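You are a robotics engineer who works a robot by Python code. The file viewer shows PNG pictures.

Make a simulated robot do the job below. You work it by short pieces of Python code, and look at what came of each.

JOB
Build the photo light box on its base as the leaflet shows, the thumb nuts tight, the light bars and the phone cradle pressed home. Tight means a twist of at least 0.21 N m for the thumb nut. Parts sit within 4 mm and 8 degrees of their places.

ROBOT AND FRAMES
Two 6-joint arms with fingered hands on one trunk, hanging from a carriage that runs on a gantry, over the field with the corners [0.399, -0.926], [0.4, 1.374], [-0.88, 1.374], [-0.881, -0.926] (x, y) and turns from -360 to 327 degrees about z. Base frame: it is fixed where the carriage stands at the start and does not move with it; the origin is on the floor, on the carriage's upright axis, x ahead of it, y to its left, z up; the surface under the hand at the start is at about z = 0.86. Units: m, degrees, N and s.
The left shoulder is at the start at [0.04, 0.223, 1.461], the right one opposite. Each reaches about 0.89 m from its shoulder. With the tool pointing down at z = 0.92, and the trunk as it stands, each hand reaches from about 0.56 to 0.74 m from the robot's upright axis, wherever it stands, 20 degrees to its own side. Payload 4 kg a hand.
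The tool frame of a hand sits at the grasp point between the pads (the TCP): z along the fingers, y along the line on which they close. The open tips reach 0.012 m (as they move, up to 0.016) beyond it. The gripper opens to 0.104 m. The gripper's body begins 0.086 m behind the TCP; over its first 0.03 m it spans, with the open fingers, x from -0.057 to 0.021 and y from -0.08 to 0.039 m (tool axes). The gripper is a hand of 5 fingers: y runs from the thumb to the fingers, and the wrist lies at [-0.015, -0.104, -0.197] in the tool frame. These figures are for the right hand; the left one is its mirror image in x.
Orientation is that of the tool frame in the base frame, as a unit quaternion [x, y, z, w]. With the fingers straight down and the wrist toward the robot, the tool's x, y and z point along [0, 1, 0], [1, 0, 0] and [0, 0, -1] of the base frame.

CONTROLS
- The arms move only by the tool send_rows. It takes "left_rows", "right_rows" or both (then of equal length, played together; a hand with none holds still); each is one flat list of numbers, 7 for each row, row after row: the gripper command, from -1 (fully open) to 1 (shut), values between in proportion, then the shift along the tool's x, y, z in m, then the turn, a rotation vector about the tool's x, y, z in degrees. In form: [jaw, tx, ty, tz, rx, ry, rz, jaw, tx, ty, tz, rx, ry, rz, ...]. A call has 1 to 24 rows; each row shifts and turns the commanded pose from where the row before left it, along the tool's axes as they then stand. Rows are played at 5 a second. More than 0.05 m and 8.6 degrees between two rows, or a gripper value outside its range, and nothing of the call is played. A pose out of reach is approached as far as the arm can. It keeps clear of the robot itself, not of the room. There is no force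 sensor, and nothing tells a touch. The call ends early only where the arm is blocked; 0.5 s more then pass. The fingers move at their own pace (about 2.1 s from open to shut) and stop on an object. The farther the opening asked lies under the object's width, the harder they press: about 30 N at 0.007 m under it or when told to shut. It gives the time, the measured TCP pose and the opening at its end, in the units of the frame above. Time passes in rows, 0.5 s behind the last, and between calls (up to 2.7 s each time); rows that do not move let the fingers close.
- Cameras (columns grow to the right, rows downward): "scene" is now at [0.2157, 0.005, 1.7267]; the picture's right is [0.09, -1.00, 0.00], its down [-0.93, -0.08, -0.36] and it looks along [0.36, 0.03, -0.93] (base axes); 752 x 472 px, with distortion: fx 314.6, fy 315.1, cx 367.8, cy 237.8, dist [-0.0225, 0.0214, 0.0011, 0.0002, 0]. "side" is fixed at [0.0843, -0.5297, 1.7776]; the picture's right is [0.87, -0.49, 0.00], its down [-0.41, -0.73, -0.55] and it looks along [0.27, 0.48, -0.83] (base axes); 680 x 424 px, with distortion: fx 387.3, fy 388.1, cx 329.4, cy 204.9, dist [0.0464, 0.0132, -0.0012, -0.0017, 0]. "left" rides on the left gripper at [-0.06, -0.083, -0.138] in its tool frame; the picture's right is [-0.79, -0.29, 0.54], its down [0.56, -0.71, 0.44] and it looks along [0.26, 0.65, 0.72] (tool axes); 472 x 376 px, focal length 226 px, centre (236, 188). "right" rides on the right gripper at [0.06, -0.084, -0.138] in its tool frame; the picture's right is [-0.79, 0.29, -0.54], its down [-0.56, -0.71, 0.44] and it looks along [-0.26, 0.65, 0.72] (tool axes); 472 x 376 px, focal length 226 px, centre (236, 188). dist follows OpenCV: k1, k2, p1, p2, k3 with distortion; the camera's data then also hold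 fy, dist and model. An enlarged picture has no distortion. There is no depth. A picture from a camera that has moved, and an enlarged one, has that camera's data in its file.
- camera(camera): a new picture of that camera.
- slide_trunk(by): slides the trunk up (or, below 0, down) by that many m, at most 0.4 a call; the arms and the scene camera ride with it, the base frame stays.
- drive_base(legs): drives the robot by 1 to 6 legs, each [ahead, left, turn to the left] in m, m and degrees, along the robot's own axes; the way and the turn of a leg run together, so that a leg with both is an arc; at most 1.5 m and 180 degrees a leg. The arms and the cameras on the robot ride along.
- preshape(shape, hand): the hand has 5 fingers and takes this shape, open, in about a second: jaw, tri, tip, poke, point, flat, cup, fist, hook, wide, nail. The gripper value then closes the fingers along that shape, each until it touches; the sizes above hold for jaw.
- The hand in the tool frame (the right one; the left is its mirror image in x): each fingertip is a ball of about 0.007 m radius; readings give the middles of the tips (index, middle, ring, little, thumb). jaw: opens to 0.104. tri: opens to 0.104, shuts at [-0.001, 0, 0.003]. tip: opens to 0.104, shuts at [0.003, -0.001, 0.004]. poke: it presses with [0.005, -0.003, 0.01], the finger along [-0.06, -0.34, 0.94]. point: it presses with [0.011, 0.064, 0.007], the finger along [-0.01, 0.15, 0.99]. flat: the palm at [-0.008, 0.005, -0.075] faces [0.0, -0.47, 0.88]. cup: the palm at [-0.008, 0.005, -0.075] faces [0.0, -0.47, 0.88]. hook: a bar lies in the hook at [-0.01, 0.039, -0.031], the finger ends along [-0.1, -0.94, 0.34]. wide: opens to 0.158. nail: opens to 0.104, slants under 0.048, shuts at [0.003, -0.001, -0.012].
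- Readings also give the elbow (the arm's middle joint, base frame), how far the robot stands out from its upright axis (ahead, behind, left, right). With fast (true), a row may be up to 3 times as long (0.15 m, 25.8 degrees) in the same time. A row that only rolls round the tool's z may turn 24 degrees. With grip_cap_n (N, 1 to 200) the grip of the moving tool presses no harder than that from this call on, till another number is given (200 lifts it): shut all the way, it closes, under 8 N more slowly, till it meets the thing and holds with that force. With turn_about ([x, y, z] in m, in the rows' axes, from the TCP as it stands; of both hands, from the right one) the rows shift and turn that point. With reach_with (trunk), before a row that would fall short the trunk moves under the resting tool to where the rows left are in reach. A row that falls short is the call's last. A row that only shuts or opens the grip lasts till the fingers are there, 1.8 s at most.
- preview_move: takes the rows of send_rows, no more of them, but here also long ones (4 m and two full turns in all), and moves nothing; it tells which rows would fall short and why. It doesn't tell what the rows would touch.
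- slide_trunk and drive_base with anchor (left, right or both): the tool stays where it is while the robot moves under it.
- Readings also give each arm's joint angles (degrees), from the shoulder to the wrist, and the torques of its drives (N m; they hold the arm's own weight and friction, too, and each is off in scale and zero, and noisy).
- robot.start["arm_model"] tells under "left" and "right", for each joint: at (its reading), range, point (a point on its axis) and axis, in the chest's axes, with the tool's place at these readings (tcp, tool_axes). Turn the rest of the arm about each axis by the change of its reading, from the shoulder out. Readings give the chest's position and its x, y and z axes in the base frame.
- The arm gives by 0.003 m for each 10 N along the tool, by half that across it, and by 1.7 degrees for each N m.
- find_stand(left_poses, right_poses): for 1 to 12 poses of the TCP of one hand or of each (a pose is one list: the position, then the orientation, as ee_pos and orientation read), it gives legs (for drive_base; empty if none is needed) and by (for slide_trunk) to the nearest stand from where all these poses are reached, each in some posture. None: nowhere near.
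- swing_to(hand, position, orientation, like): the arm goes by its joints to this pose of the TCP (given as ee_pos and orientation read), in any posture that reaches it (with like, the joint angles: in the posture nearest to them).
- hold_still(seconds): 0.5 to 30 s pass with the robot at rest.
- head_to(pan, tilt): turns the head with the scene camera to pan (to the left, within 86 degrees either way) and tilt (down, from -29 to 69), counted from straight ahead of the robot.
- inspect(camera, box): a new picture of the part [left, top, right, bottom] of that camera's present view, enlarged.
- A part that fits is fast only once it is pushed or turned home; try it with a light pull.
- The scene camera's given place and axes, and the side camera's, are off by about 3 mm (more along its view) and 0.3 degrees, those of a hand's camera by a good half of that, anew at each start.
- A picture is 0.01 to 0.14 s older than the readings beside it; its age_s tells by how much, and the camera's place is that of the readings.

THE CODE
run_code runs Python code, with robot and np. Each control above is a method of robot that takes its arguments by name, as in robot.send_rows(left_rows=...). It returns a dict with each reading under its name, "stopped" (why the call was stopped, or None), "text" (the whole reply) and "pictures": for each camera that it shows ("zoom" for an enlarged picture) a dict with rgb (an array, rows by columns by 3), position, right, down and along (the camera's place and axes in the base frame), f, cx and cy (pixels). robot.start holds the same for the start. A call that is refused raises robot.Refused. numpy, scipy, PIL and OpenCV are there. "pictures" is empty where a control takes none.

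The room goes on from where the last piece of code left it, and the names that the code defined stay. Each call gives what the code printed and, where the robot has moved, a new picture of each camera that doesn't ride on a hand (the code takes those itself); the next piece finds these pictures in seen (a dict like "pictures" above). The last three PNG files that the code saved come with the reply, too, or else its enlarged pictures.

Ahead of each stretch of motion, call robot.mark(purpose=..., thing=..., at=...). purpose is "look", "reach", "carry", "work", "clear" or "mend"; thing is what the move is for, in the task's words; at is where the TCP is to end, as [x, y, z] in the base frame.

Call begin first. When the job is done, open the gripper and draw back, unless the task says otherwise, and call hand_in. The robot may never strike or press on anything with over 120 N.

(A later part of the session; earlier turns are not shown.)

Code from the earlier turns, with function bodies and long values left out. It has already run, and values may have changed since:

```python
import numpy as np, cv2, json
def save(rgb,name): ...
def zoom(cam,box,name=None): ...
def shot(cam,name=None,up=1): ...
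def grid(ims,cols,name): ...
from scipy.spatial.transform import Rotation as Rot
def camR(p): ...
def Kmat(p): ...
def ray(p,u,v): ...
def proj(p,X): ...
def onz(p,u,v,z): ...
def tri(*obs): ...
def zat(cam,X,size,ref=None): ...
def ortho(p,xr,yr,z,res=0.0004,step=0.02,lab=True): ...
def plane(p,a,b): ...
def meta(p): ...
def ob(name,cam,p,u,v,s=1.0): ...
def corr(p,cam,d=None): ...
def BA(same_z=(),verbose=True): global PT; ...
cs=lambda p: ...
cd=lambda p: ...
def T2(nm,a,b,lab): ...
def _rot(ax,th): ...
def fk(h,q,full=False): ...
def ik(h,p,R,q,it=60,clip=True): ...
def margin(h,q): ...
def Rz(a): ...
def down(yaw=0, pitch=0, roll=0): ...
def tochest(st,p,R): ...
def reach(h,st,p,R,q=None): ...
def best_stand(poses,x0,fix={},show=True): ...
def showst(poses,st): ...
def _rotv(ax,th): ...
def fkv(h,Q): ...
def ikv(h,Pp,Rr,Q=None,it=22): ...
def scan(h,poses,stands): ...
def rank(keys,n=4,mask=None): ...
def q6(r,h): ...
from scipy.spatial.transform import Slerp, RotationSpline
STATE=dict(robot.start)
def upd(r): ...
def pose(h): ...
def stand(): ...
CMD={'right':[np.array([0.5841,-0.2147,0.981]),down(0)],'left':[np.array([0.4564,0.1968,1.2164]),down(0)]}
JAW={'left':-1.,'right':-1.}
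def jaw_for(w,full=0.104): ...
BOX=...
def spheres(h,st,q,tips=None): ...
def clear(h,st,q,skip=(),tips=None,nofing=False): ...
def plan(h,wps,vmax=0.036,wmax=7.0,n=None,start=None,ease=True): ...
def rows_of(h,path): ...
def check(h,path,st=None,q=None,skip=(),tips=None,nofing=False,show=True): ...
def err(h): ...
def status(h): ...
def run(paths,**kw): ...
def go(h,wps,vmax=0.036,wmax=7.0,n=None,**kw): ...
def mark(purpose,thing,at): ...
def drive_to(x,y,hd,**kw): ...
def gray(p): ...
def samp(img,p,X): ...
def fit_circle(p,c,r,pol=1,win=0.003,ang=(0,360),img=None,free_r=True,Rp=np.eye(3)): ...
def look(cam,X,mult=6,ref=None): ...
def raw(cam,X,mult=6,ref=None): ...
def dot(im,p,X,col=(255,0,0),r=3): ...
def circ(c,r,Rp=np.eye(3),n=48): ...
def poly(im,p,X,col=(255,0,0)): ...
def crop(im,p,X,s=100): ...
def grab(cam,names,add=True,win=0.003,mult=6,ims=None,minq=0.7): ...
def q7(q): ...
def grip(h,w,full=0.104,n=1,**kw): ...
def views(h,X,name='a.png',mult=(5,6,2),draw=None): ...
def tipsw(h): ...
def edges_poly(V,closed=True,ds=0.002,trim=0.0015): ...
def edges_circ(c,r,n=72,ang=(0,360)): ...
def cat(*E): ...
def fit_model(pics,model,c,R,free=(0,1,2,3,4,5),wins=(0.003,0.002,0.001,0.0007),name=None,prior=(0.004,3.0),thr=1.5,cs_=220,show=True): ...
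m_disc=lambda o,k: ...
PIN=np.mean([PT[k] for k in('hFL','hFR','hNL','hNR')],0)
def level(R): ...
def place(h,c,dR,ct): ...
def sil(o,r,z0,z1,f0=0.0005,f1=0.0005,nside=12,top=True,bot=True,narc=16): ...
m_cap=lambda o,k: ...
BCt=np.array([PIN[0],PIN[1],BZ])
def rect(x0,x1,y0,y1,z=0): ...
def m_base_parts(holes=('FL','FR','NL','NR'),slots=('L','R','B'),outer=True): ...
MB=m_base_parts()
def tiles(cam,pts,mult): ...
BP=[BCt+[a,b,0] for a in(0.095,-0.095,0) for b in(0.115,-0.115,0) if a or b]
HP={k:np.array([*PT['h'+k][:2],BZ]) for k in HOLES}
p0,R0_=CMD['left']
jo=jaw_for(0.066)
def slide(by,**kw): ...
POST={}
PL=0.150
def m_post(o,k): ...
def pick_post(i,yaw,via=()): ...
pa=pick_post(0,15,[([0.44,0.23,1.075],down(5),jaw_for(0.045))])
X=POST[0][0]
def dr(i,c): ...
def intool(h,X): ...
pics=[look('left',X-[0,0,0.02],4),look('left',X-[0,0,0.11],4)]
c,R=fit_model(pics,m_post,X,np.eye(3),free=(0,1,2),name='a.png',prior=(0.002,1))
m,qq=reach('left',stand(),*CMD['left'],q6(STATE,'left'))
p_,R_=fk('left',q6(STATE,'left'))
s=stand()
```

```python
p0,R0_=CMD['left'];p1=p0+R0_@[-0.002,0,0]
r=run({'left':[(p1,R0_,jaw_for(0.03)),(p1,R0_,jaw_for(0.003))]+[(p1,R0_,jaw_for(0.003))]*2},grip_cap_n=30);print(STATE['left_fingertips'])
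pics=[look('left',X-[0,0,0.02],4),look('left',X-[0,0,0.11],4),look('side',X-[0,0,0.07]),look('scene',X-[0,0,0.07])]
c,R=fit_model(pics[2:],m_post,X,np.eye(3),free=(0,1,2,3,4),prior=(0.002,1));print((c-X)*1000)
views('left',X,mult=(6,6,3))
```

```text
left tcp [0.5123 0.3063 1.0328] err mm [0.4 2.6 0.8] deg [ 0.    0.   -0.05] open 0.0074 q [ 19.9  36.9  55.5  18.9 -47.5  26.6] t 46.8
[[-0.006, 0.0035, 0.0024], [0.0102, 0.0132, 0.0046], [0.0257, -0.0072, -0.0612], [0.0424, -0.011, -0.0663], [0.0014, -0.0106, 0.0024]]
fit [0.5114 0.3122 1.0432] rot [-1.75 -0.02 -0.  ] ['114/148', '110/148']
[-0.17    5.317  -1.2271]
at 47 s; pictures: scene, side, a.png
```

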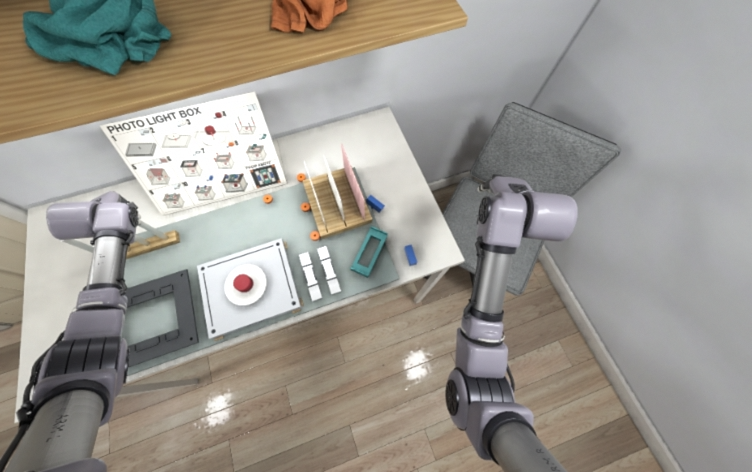

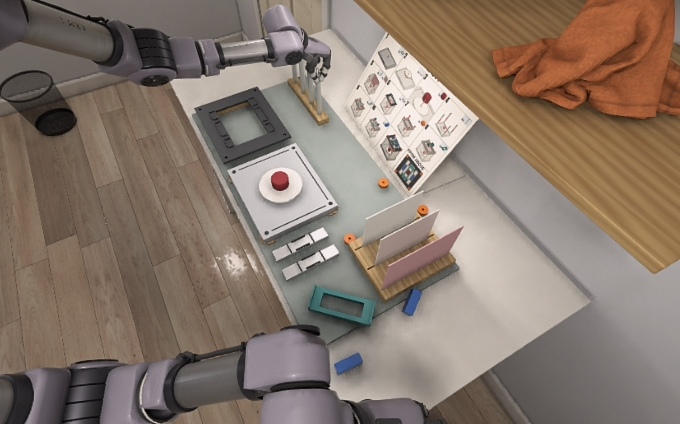

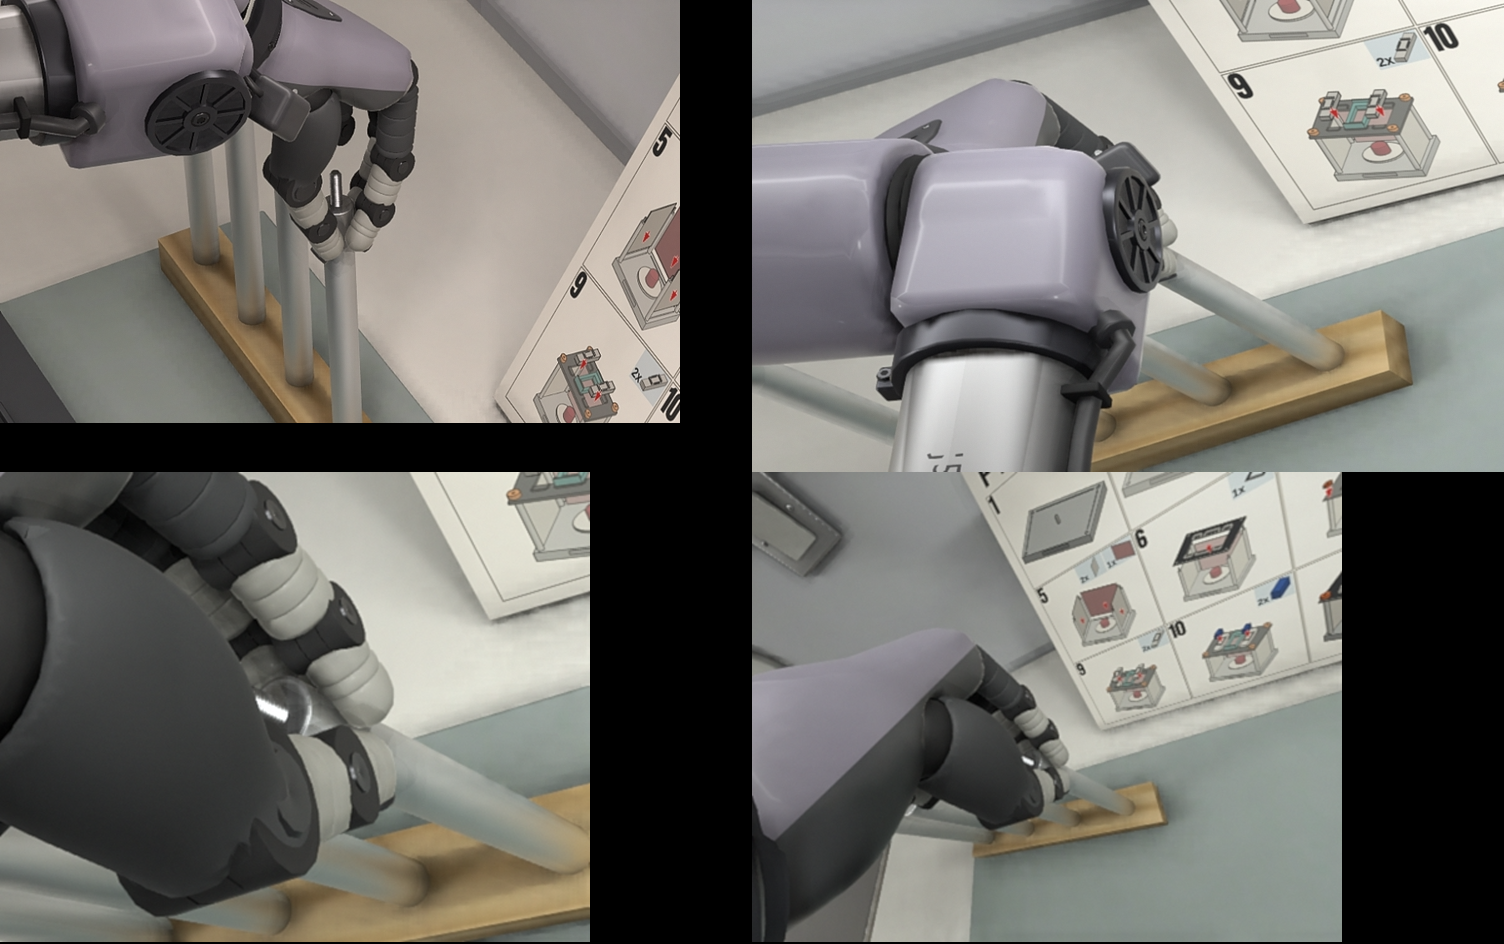

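```python
p0,R0_=CMD['left']
mark('carry','post',[*HP['NR'][:2],1.037])
pa=plan('left',[(p0+[0,-0.0045,0.002],),(p0+[0,-0.0045,0.02],),(p0+[0,-0.0045,0.04],)],vmax=0.012)
r=run({'left':pa});print(STATE['left_fingertips'])
X1=X+[0,0,0.04]
pics=[look('side',X1-[0,0,0.085],5.5),look('scene',X1-[0,0,0.09]),look('left',X1-[0,0,0.13],4)]
c,R=fit_model(pics[:2],m_post,X1,np.eye(3),free=(0,1,2,3,4),prior=(0.003,2),wins=(0.005,0.003,0.0015,0.0007),name='b.png');print((c-X1)*1000)
views('left',X1-[0,0,0.15],mult=(6,6,5))
```

```text
left tcp [0.5124 0.302  1.0726] err mm [0.5 2.8 0.6] deg [-0.02  0.16 -0.05] open 0.0064 q [ 17.4  39.7  64.8  20.3 -54.5  29.7] t 48.5
[[-0.0053, 0.0041, 0.0025], [0.0102, 0.0132, 0.0046], [0.0274, -0.0034, -0.0661], [0.0426, -0.0072, -0.0705], [-0.0009, -0.0103, 0.0023]]
fit [0.5108 0.3084 1.0836] rot [-2.46 -0.18  0.  ] ['117/148', '113/148']
[-0.6784  1.5254 -0.8758]
at 48 s; pictures: scene, side, b.png, a.png
```

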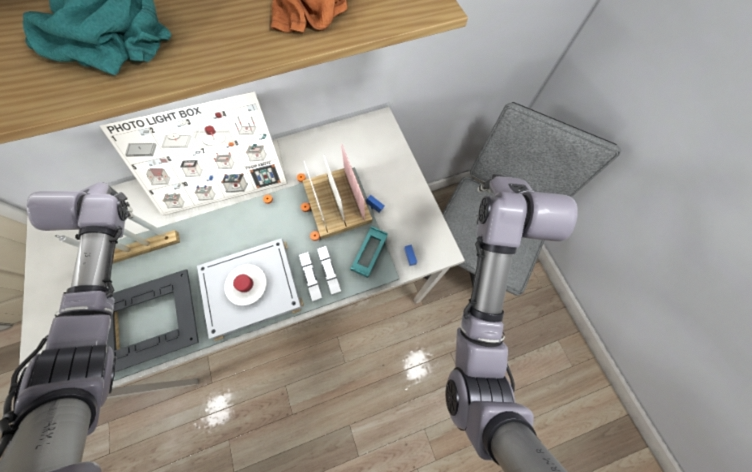

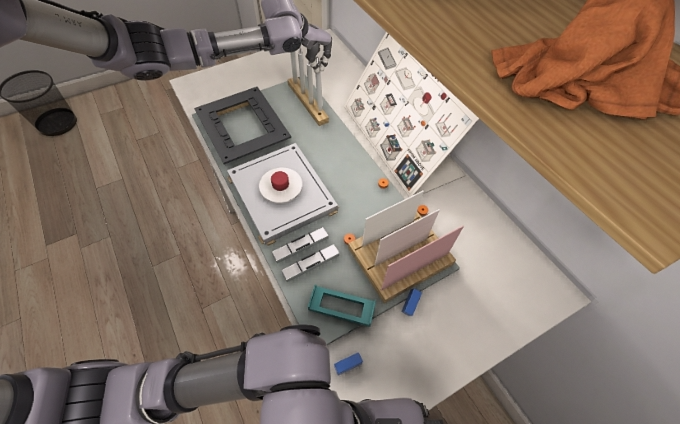

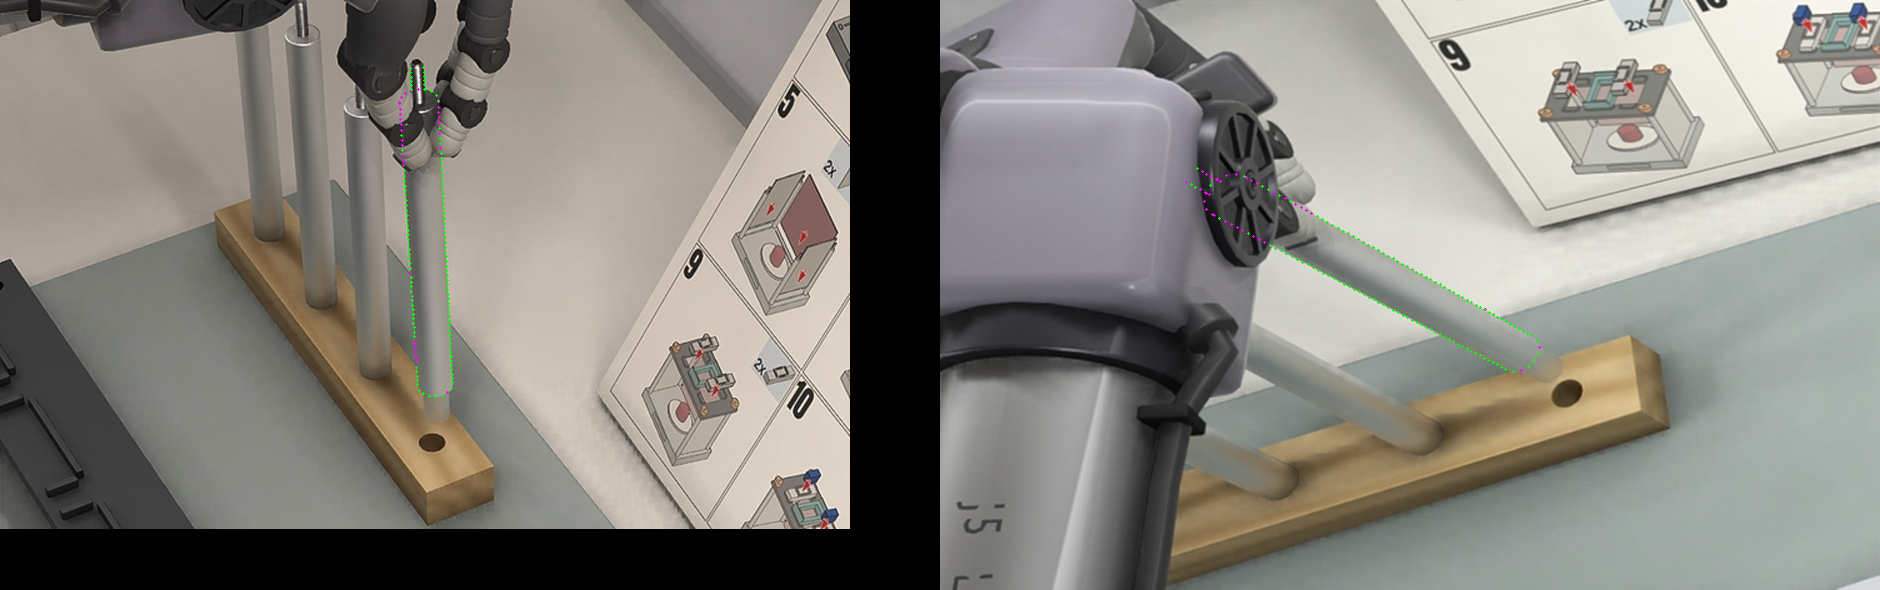

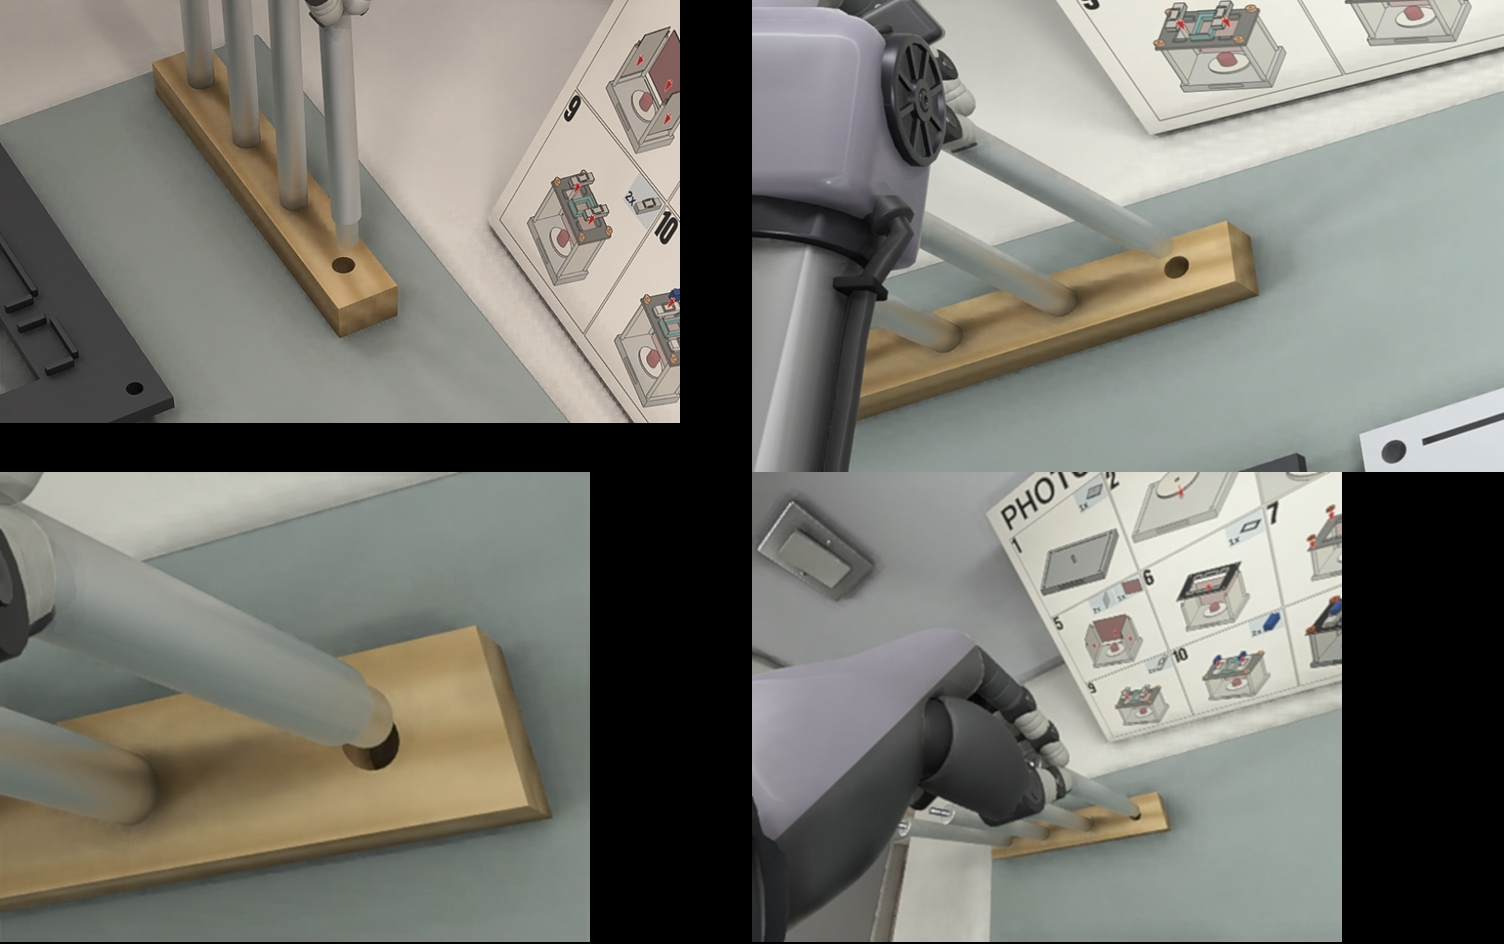

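```python
for SL in(0.014,0.016,0.018,0.020,0.022):
    mp=lambda o,k:cat(m_post(o,k),sil(o,0.0055,-PL-SL,-PL-0.006,0.001,0.0,nside=6,top=False,narc=14))
    mt=lambda o,k:sil(o,0.0055,-PL-SL,-PL-0.006,0.001,0.0,nside=2,top=False,narc=20)
    print(SL,end=' ');fit_model(pics[:2],mt,c,R,free=(2,),wins=(0.001,0.0007),prior=(0.002,1))
```

```text
0.014 fit [0.5108 0.3084 1.0796] rot [-2.46 -0.18  0.  ] ['10/23', '10/23']
0.016 fit [0.5108 0.3084 1.0807] rot [-2.46 -0.18  0.  ] ['13/23', '21/23']
0.018 fit [0.5108 0.3084 1.0824] rot [-2.46 -0.18  0.  ] ['14/23', '17/23']
0.02 fit [0.5108 0.3084 1.0843] rot [-2.46 -0.18  0.  ] ['14/23', '16/23']
0.022 fit [0.5108 0.3084 1.0829] rot [-2.46 -0.18  0.  ] ['7/23', '9/23']
at 48 s; pictures: none, as the robot has not moved
```

```python
SL=0.019
def m_post2(o,k): return cat(m_post(o,k),sil(o,0.0055,-PL-SL,-PL-0.007,0.001,0.0,nside=6,top=False,narc=12))
def post_goal(c,R,hole,dz,dyaw=0):
    tip=c+R@[0,0,-PL-SL];dR=Rz(dyaw)@level(R)
    return place('left',tip,dR,HP[hole]+[0,0,dz])
def meas_post(hole,dz,name='a.png',hand=False,guess=None,wins=(0.005,0.003,0.0015,0.0007)):
    Xs=HP[hole]+[0,0,dz+PL+SL] if guess is None else guess[0];Rg=np.eye(3) if guess is None else guess[1]
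    mid=Xs-[0,0,0.085]
    pics=[look('side',mid,5),look('scene',mid,6)]
    c,R=fit_model(pics,m_post2,Xs,Rg,free=(0,1,2,3,4),prior=(0.004,2),wins=wins,name=name)
    tip=c+R@[0,0,-PL-SL];print('tip-hole',((tip-HP[hole])*1000).round(2));return c,R
w=post_goal(c,R,'NR',0.008,-70-15)
Rm=Slerp([0,1],Rot.from_matrix([CMD['left'][1],w[1]]))([0.45]).as_matrix()[0]
pa=plan('left',[([0.375,0.085,1.092],Rm),(w[0]+[0.01,0.004,0.014],w[1]),w],vmax=0.036,wmax=6.5);check('left',pa,skip=('p0',));del BOX['p0']
r=run({'left':pa});print(STATE['left_fingertips'])
c,R=meas_post('NR',0.008)
views('left',HP['NR']+[0,0,0.01],mult=(6,6,6),name='b.png')
```

```text
left 20 rows; joint margin (12.3, 16, array([-18.,  12., 132.,  32., -80., -33.])) clear (0.039, 'shelf', 'wmotor', 0) max step 7.1 end [-20.   9. 131.  30. -80. -38.]
left tcp [ 0.1717 -0.0166  1.0637] err mm [-0.9  1.3 -0.3] deg [ 0.02  0.06 -0.08] open 0.0061 q [-19.6   9.1 130.9  30.4 -79.6 -37.9] t 53.0
[[-0.0056, 0.0034, 0.0032], [0.0102, 0.0132, 0.0046], [0.0274, -0.0034, -0.0661], [0.0426, -0.0072, -0.0705], [-0.0009, -0.0103, 0.0023]]
fit [ 0.1784 -0.0161  1.0739] rot [1. 0. 0.] ['89/171', '103/171']
tip-hole [-2.86  2.97  5.89]
at 53 s; pictures: scene, side, a.png, b.png
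```

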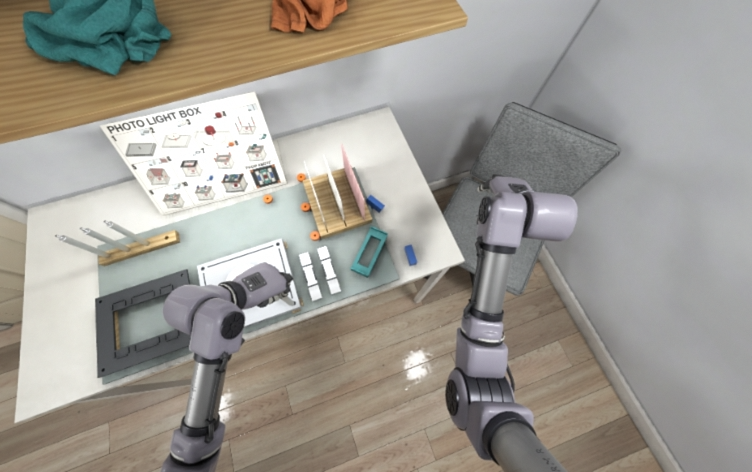

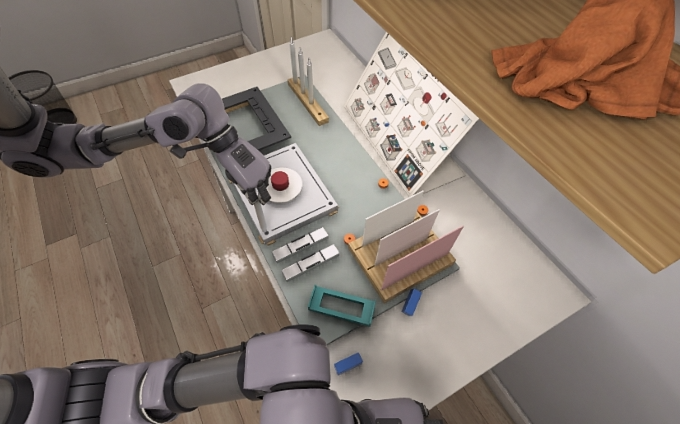

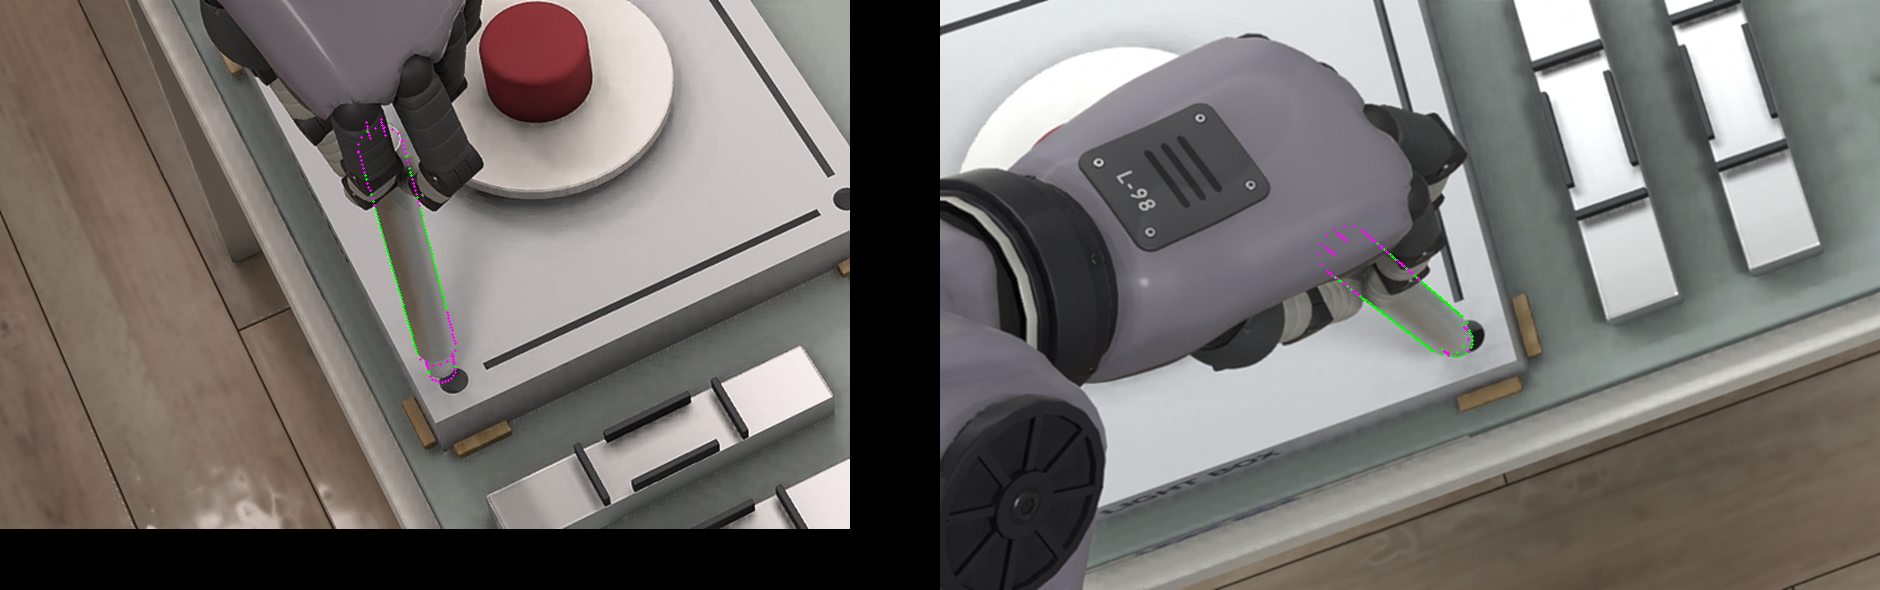

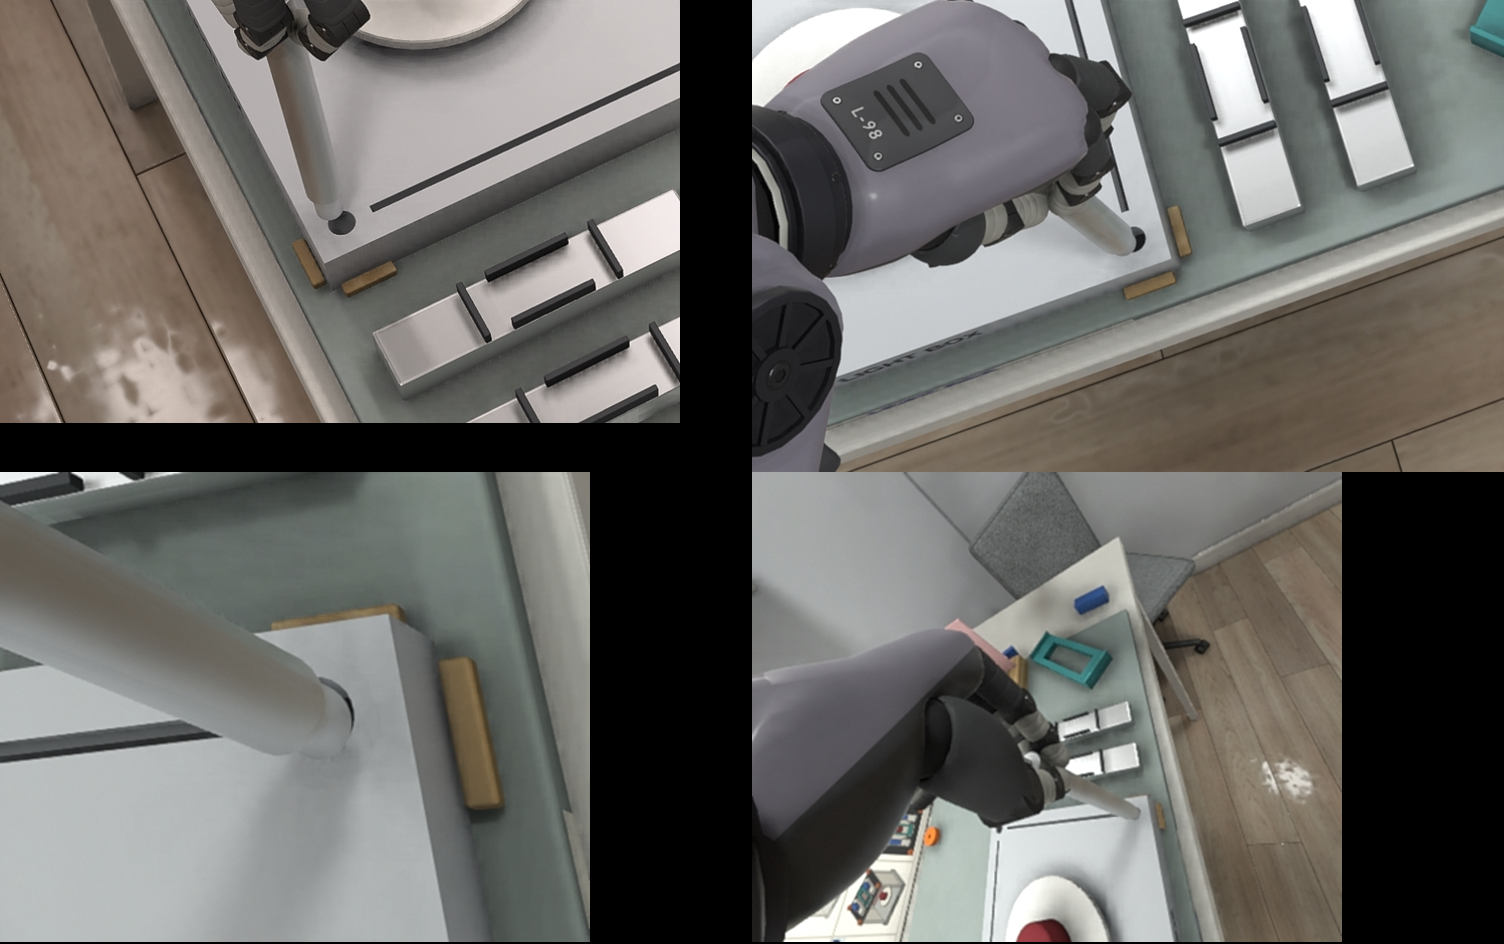

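```python
def reg_fn(pics,model,c0,R0=np.eye(3),prior=(0.001,0.15),wins=(0.003,0.0016,0.001,0.0007),name=None):
    cb,Rb=fit_model(pics,model,c0,R0,wins=wins,prior=prior,name=name,show=False)
    dR=R0@Rb.T;print('  camera off by',((cb-c0)*1000).round(1),np.degrees(Rot.from_matrix(dR).as_rotvec()).round(2))
    def f(p):
        q_=dict(p);q_['position']=c0+dR@(p['position']-cb)
        for k in('right','down','along'):q_[k]=dR@p[k]
        return q_
    return f
def base_reg(h,pts=None,mult=3,name=None):
    T=tiles(h,BP if pts is None else pts,mult);return reg_fn(T,lambda o,k:MB,BCt,name=name)
def meas_post3(hole,dz,guess=None,name='a.png',wins=(0.004,0.0025,0.0012,0.0007)):
    Xs=HP[hole]+[0,0,dz+PL+SL] if guess is None else guess[0];Rg=np.eye(3) if guess is None else guess[1]
    mid=Xs-[0,0,0.085];f=base_reg('left')
    pics=[look('side',mid,5),look('scene',mid,6),f(look('left',Xs-[0,0,0.15],6)),f(look('left',Xs-[0,0,0.04],3))]
    c,R=fit_model(pics[:2],m_post2,Xs,Rg,free=(0,1,2,3,4),prior=(0.004,2),wins=wins)
    tip=c+R@[0,0,-PL-SL];print('fixed cams: tip-hole',((tip-HP[hole])*1000).round(2))
    c,R=fit_model(pics,m_post2,c,R,free=(0,1,2,3,4),prior=(0.004,2),wins=(0.002,0.0012,0.0007),name=name,thr=0.7)
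    tip=c+R@[0,0,-PL-SL];print('all cams: tip-hole',((tip-HP[hole])*1000).round(2));return c,R
w=post_goal(c,R,'NR',0.002)
r=go('left',[w],n=3)
c,R=meas_post3('NR',0.002)
```

```text
left tcp [ 0.176  -0.0176  1.0596] err mm [ 0.5  0.5 -0.6] deg [ 0.25 -0.19 -0.09] open 0.0072 q [-19.7  10.4 129.8  32.  -77.5 -37.7] t 54.1
  camera off by [ 0.6  0.1 -2. ] [ 0.02 -0.11  0.02]
fit [ 0.1824 -0.0153  1.0716] rot [-0.17 -0.65  0.  ] ['108/171', '101/171']
fixed cams: tip-hole [3.11 0.36 3.66]
fit [ 0.1822 -0.0159  1.0721] rot [ 0.02 -0.67 -0.  ] ['113/171', '110/171', '93/171', '114/171']
all cams: tip-hole [2.98 0.33 4.15]
at 54 s; pictures: scene, side, a.png
```

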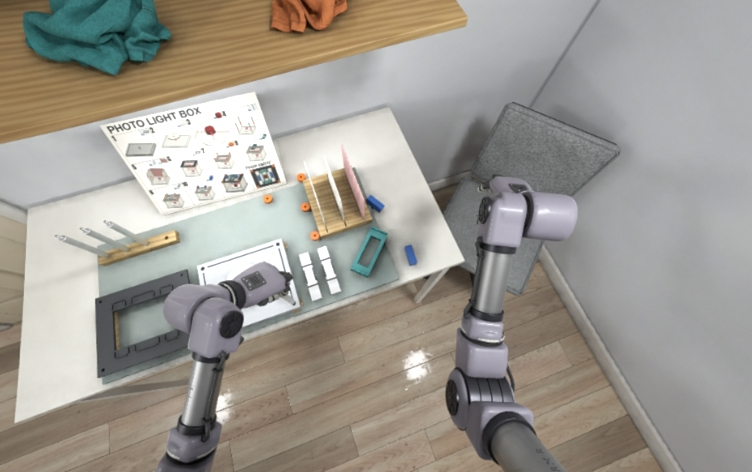

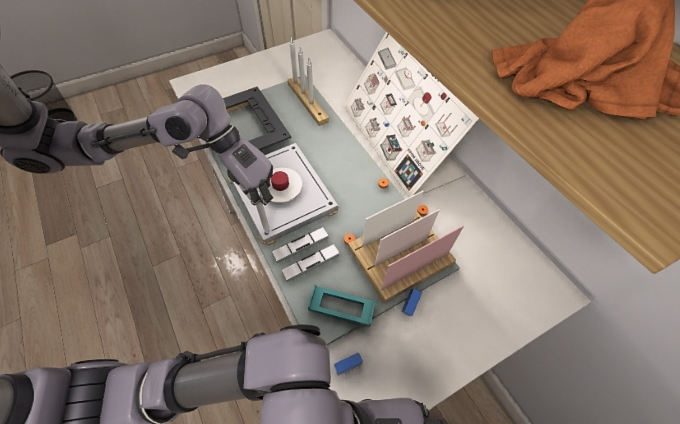

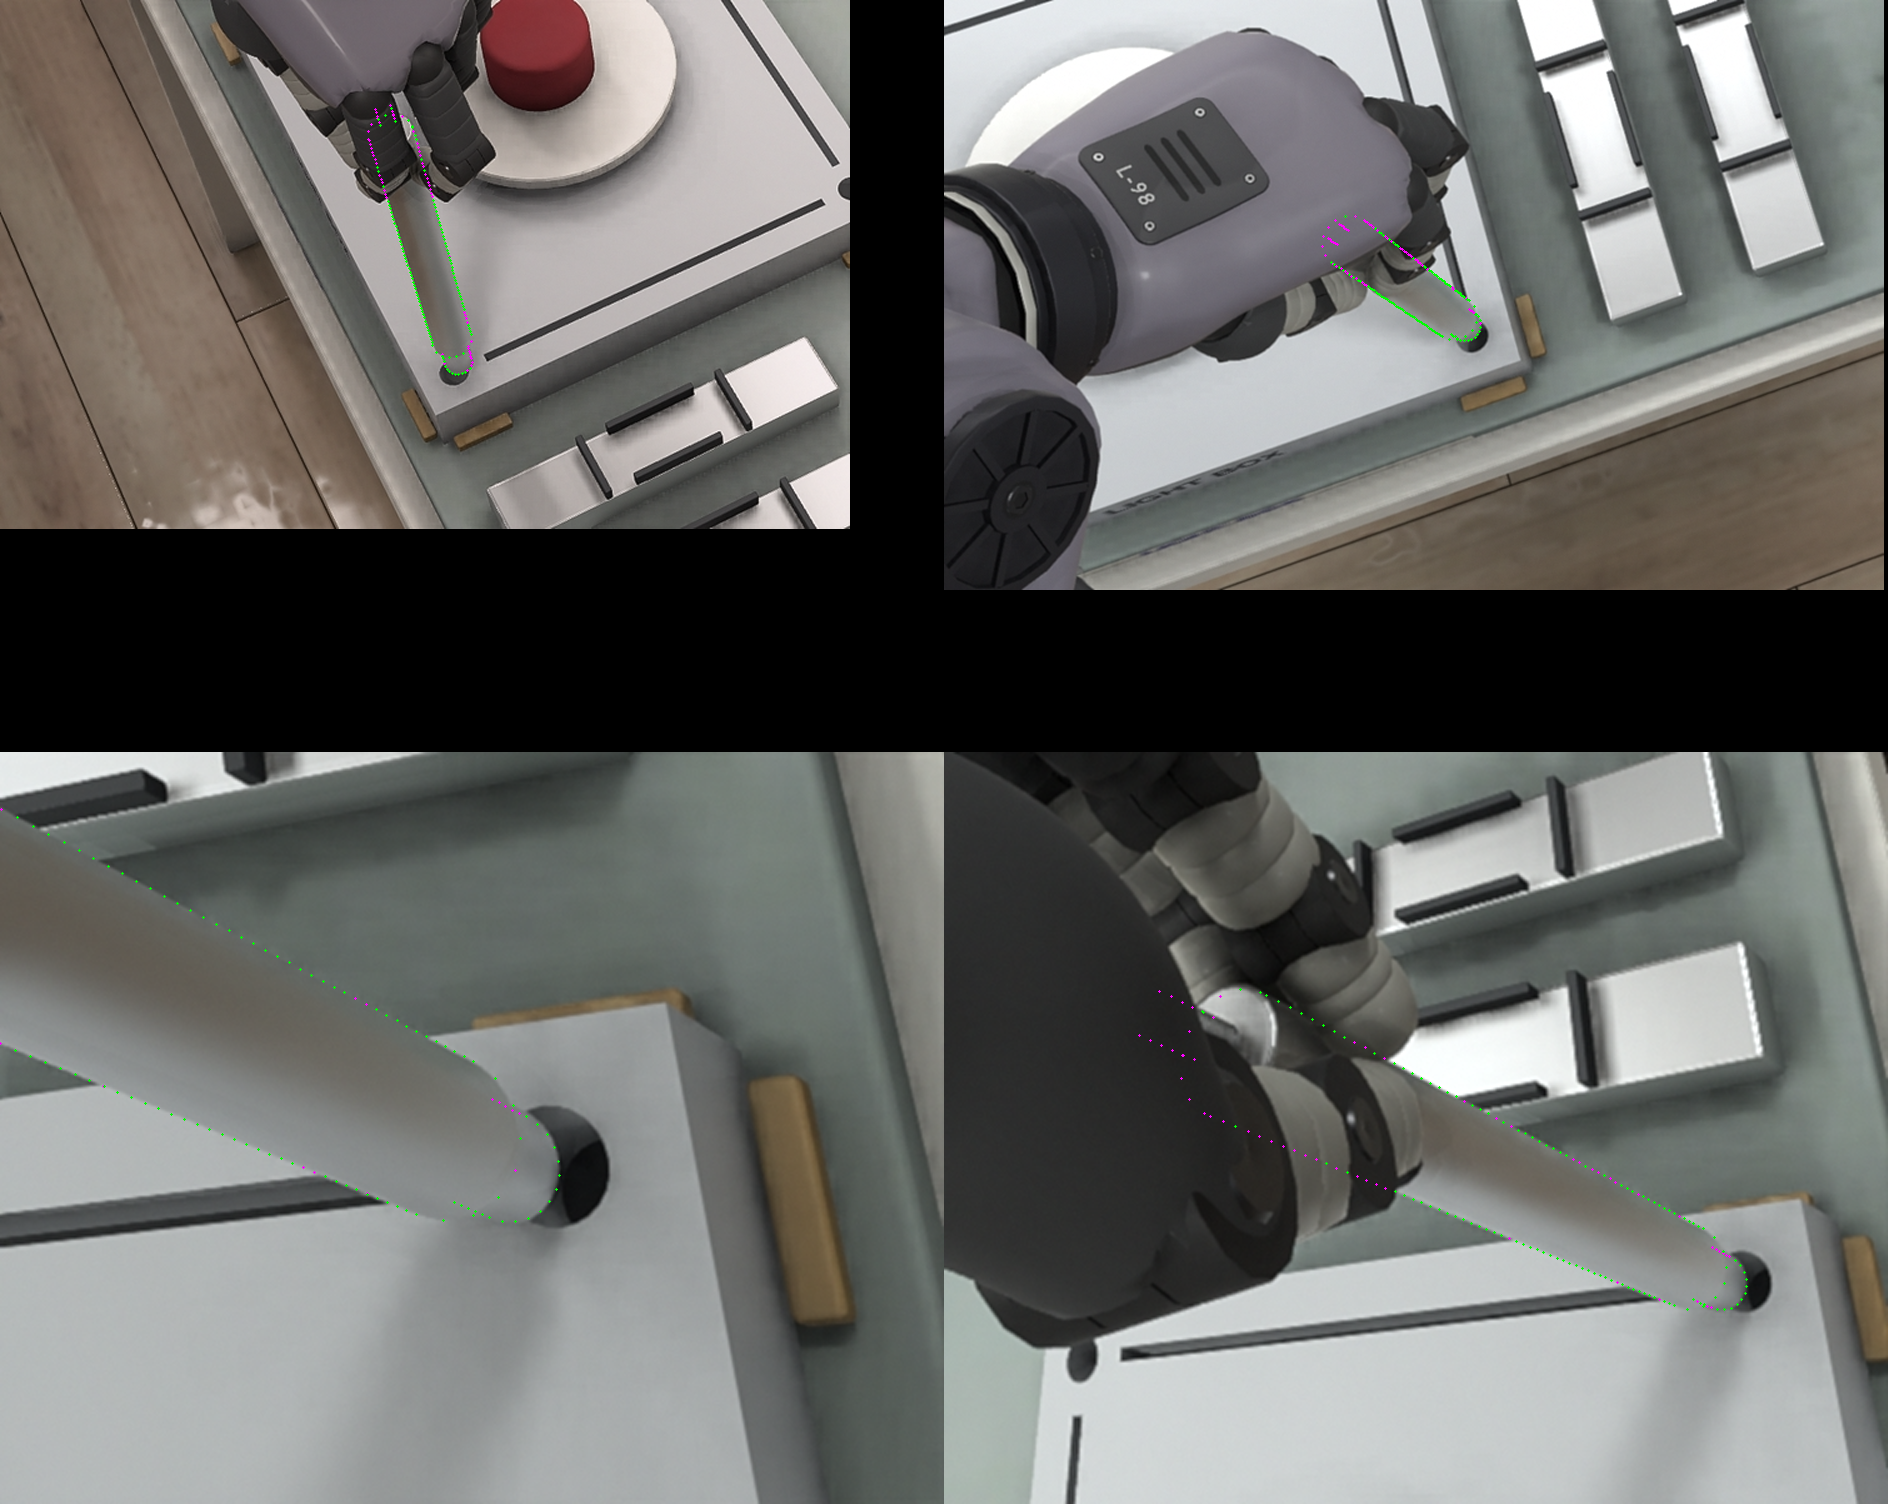

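```python
LOG=[]
def nudge(h,d,n=2,dR=None,about=None,**kw):
    p,Rt=CMD[h];d=np.array(d,float)/1000
    w=(p+d,Rt) if dR is None else place(h,about,dR,about+d)
    return go(h,[w],n=n,**kw)
r=nudge('left',[-2.0,-0.2,-2.5])
c,R=meas_post3('NR',0.002,guess=(c+[-0.002,0,-0.0025],R))
```

```text
left tcp [ 0.1738 -0.0168  1.0566] err mm [ 0.3  1.5 -1.1] deg [ 0.25 -0.19 -0.09] open 0.0071 q [-20.2   9.9 129.8  31.7 -77.2 -38.2] t 55.7
  camera off by [-0.5  2.3 -1.5] [ 0.01 -0.05  0.  ]
fit [ 0.1796 -0.0159  1.07  ] rot [-0.57  0.32  0.  ] ['111/171', '97/171']
fixed cams: tip-hole [-2.56 -1.47  2.02]
fit [ 0.1797 -0.0159  1.0698] rot [-0.54  0.32  0.  ] ['111/171', '104/171', '88/171', '115/171']
all cams: tip-hole [-2.47 -1.33  1.77]
at 56 s; pictures: scene, side, a.png
```

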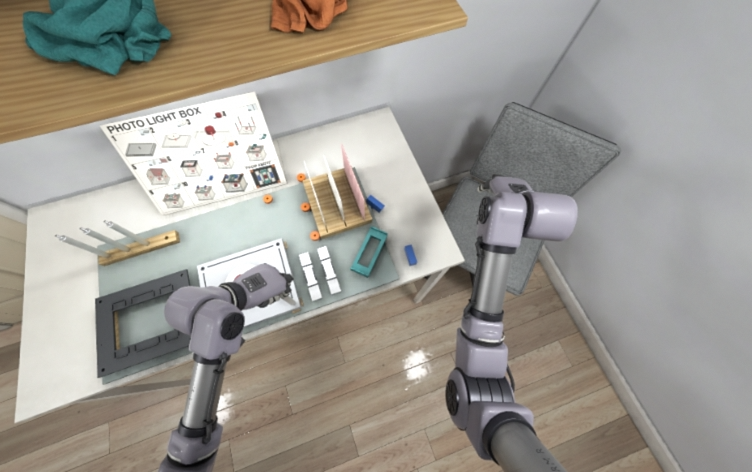

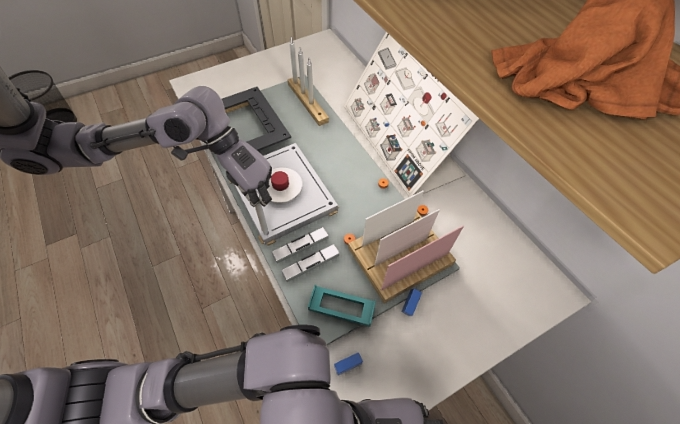

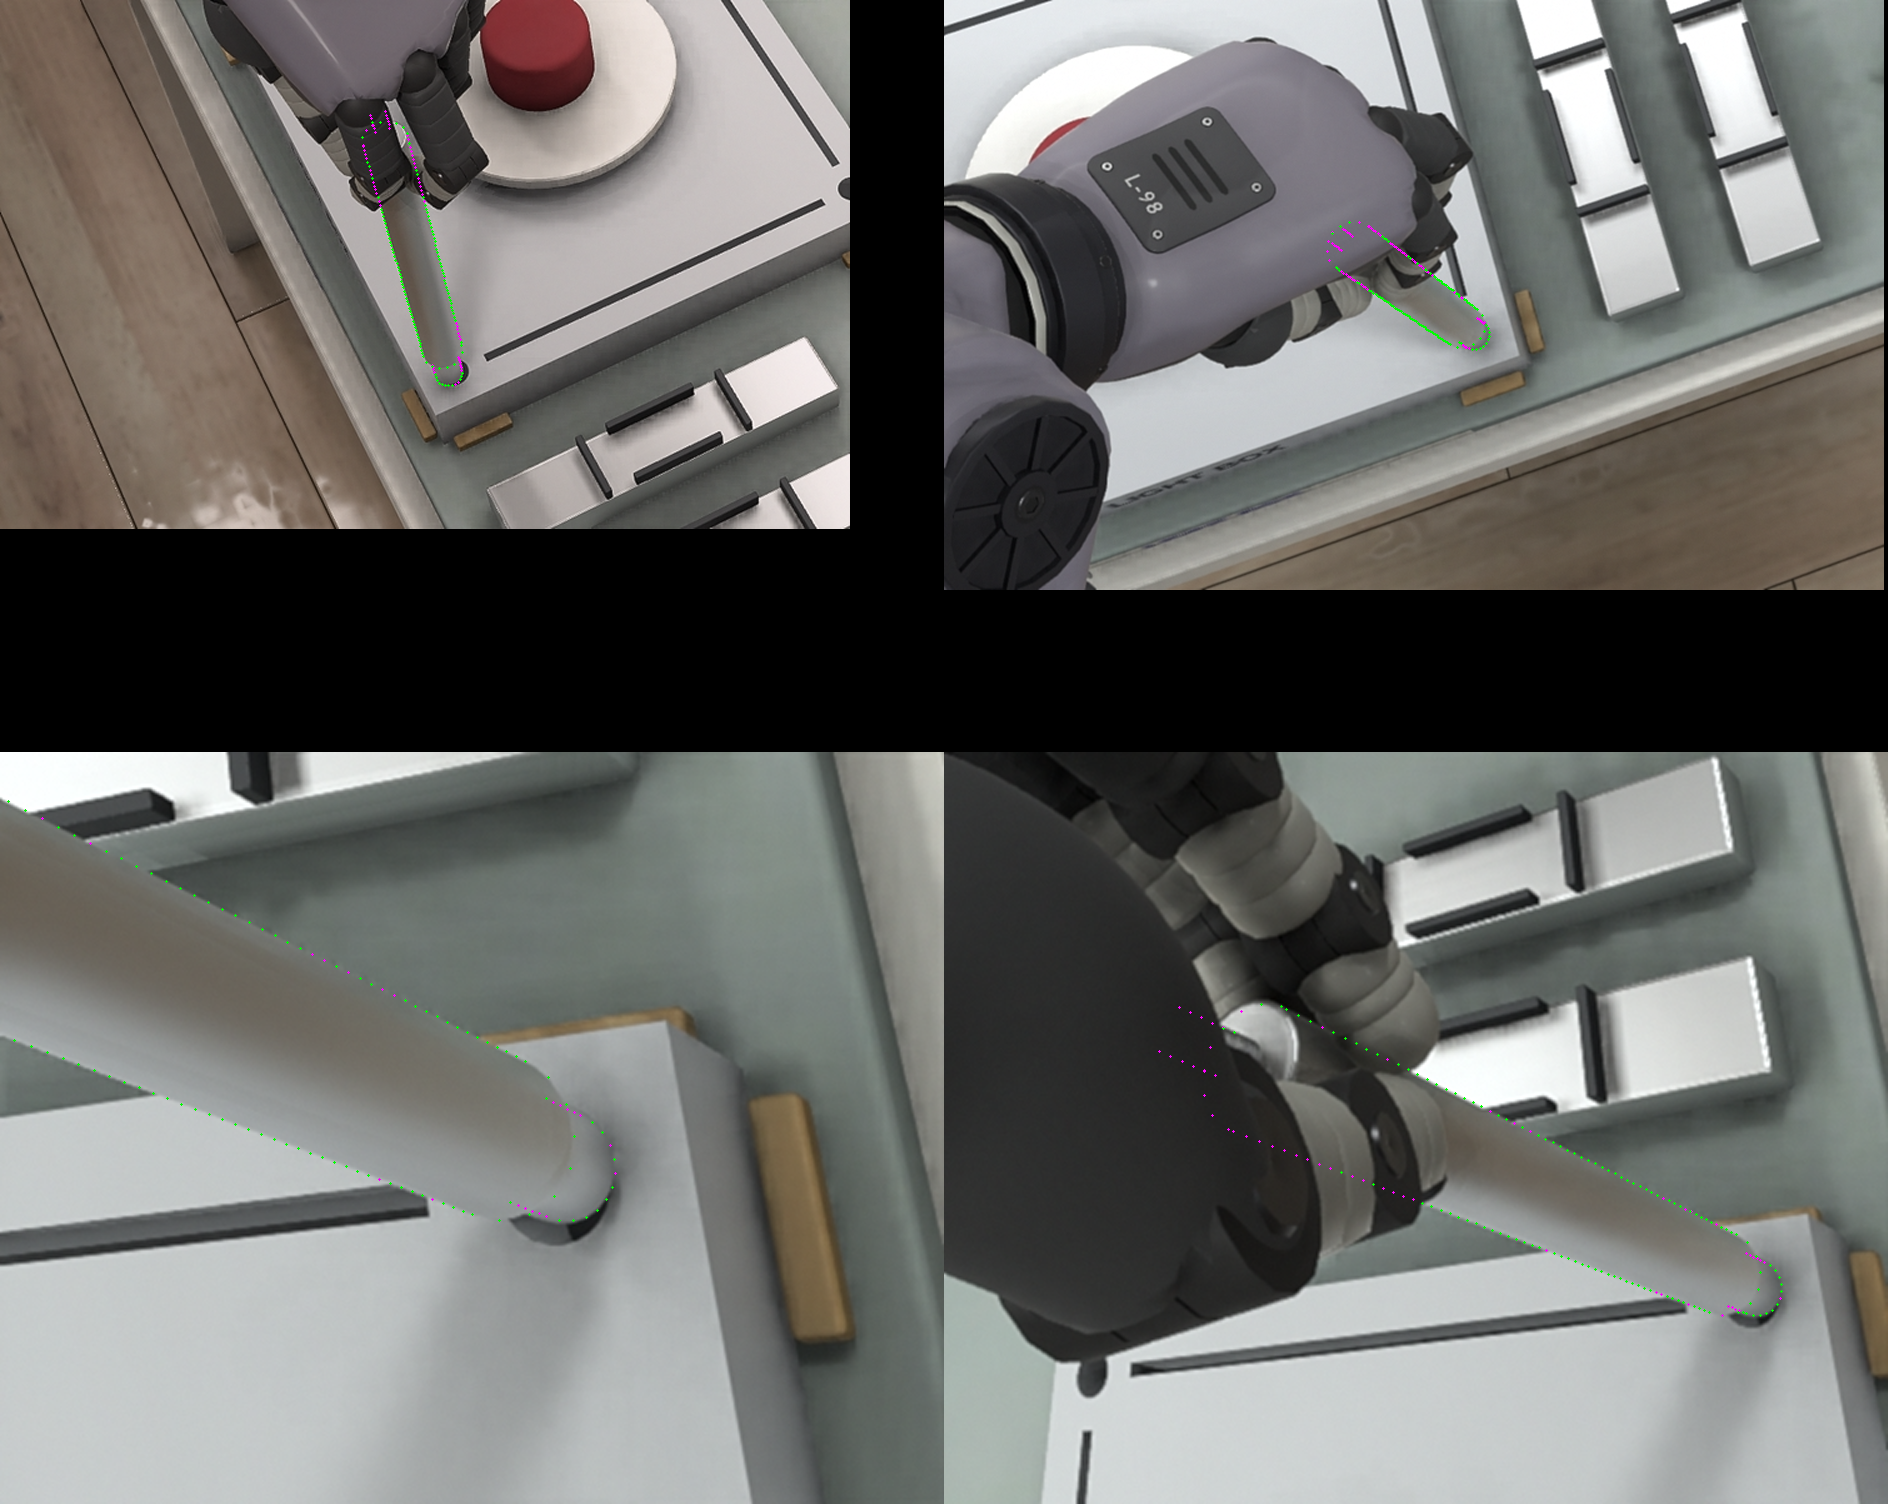

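```python
p0,R0_=CMD['left'];p1=p0+[0.0013,0,-0.0005]
r=run({'left':plan('left',[(p1,)],n=3)+[(p1,R0_,JAW['left'])]*2});print(STATE['left_fingertips'])
c,R=meas_post3('NR',0.001)
```

```text
left tcp [ 0.1745 -0.0186  1.0578] err mm [-0.3 -0.3  0.6] deg [ 0.14 -0.21 -0.09] open 0.0063 q [-19.8   9.9 129.4  31.7 -77.3 -38.2] t 57.2
[[-0.0055, 0.0043, 0.0034], [0.0099, 0.0128, 0.0041], [0.0274, -0.0034, -0.0661], [0.0426, -0.0072, -0.0705], [-0.0009, -0.0103, 0.0023]]
  camera off by [ 0.7  0.8 -3.2] [ 0.05 -0.05  0.04]
fit [ 0.1818 -0.016   1.0686] rot [-0.82 -0.21 -0.  ] ['100/171', '102/171']
fixed cams: tip-hole [ 1.2  -2.33  0.58]
fit [ 0.1816 -0.0164  1.0691] rot [-0.66 -0.3  -0.  ] ['111/171', '100/171', '91/171', '110/171']
all cams: tip-hole [ 1.26 -2.23  1.16]
at 57 s; pictures: scene, side, a.png
```

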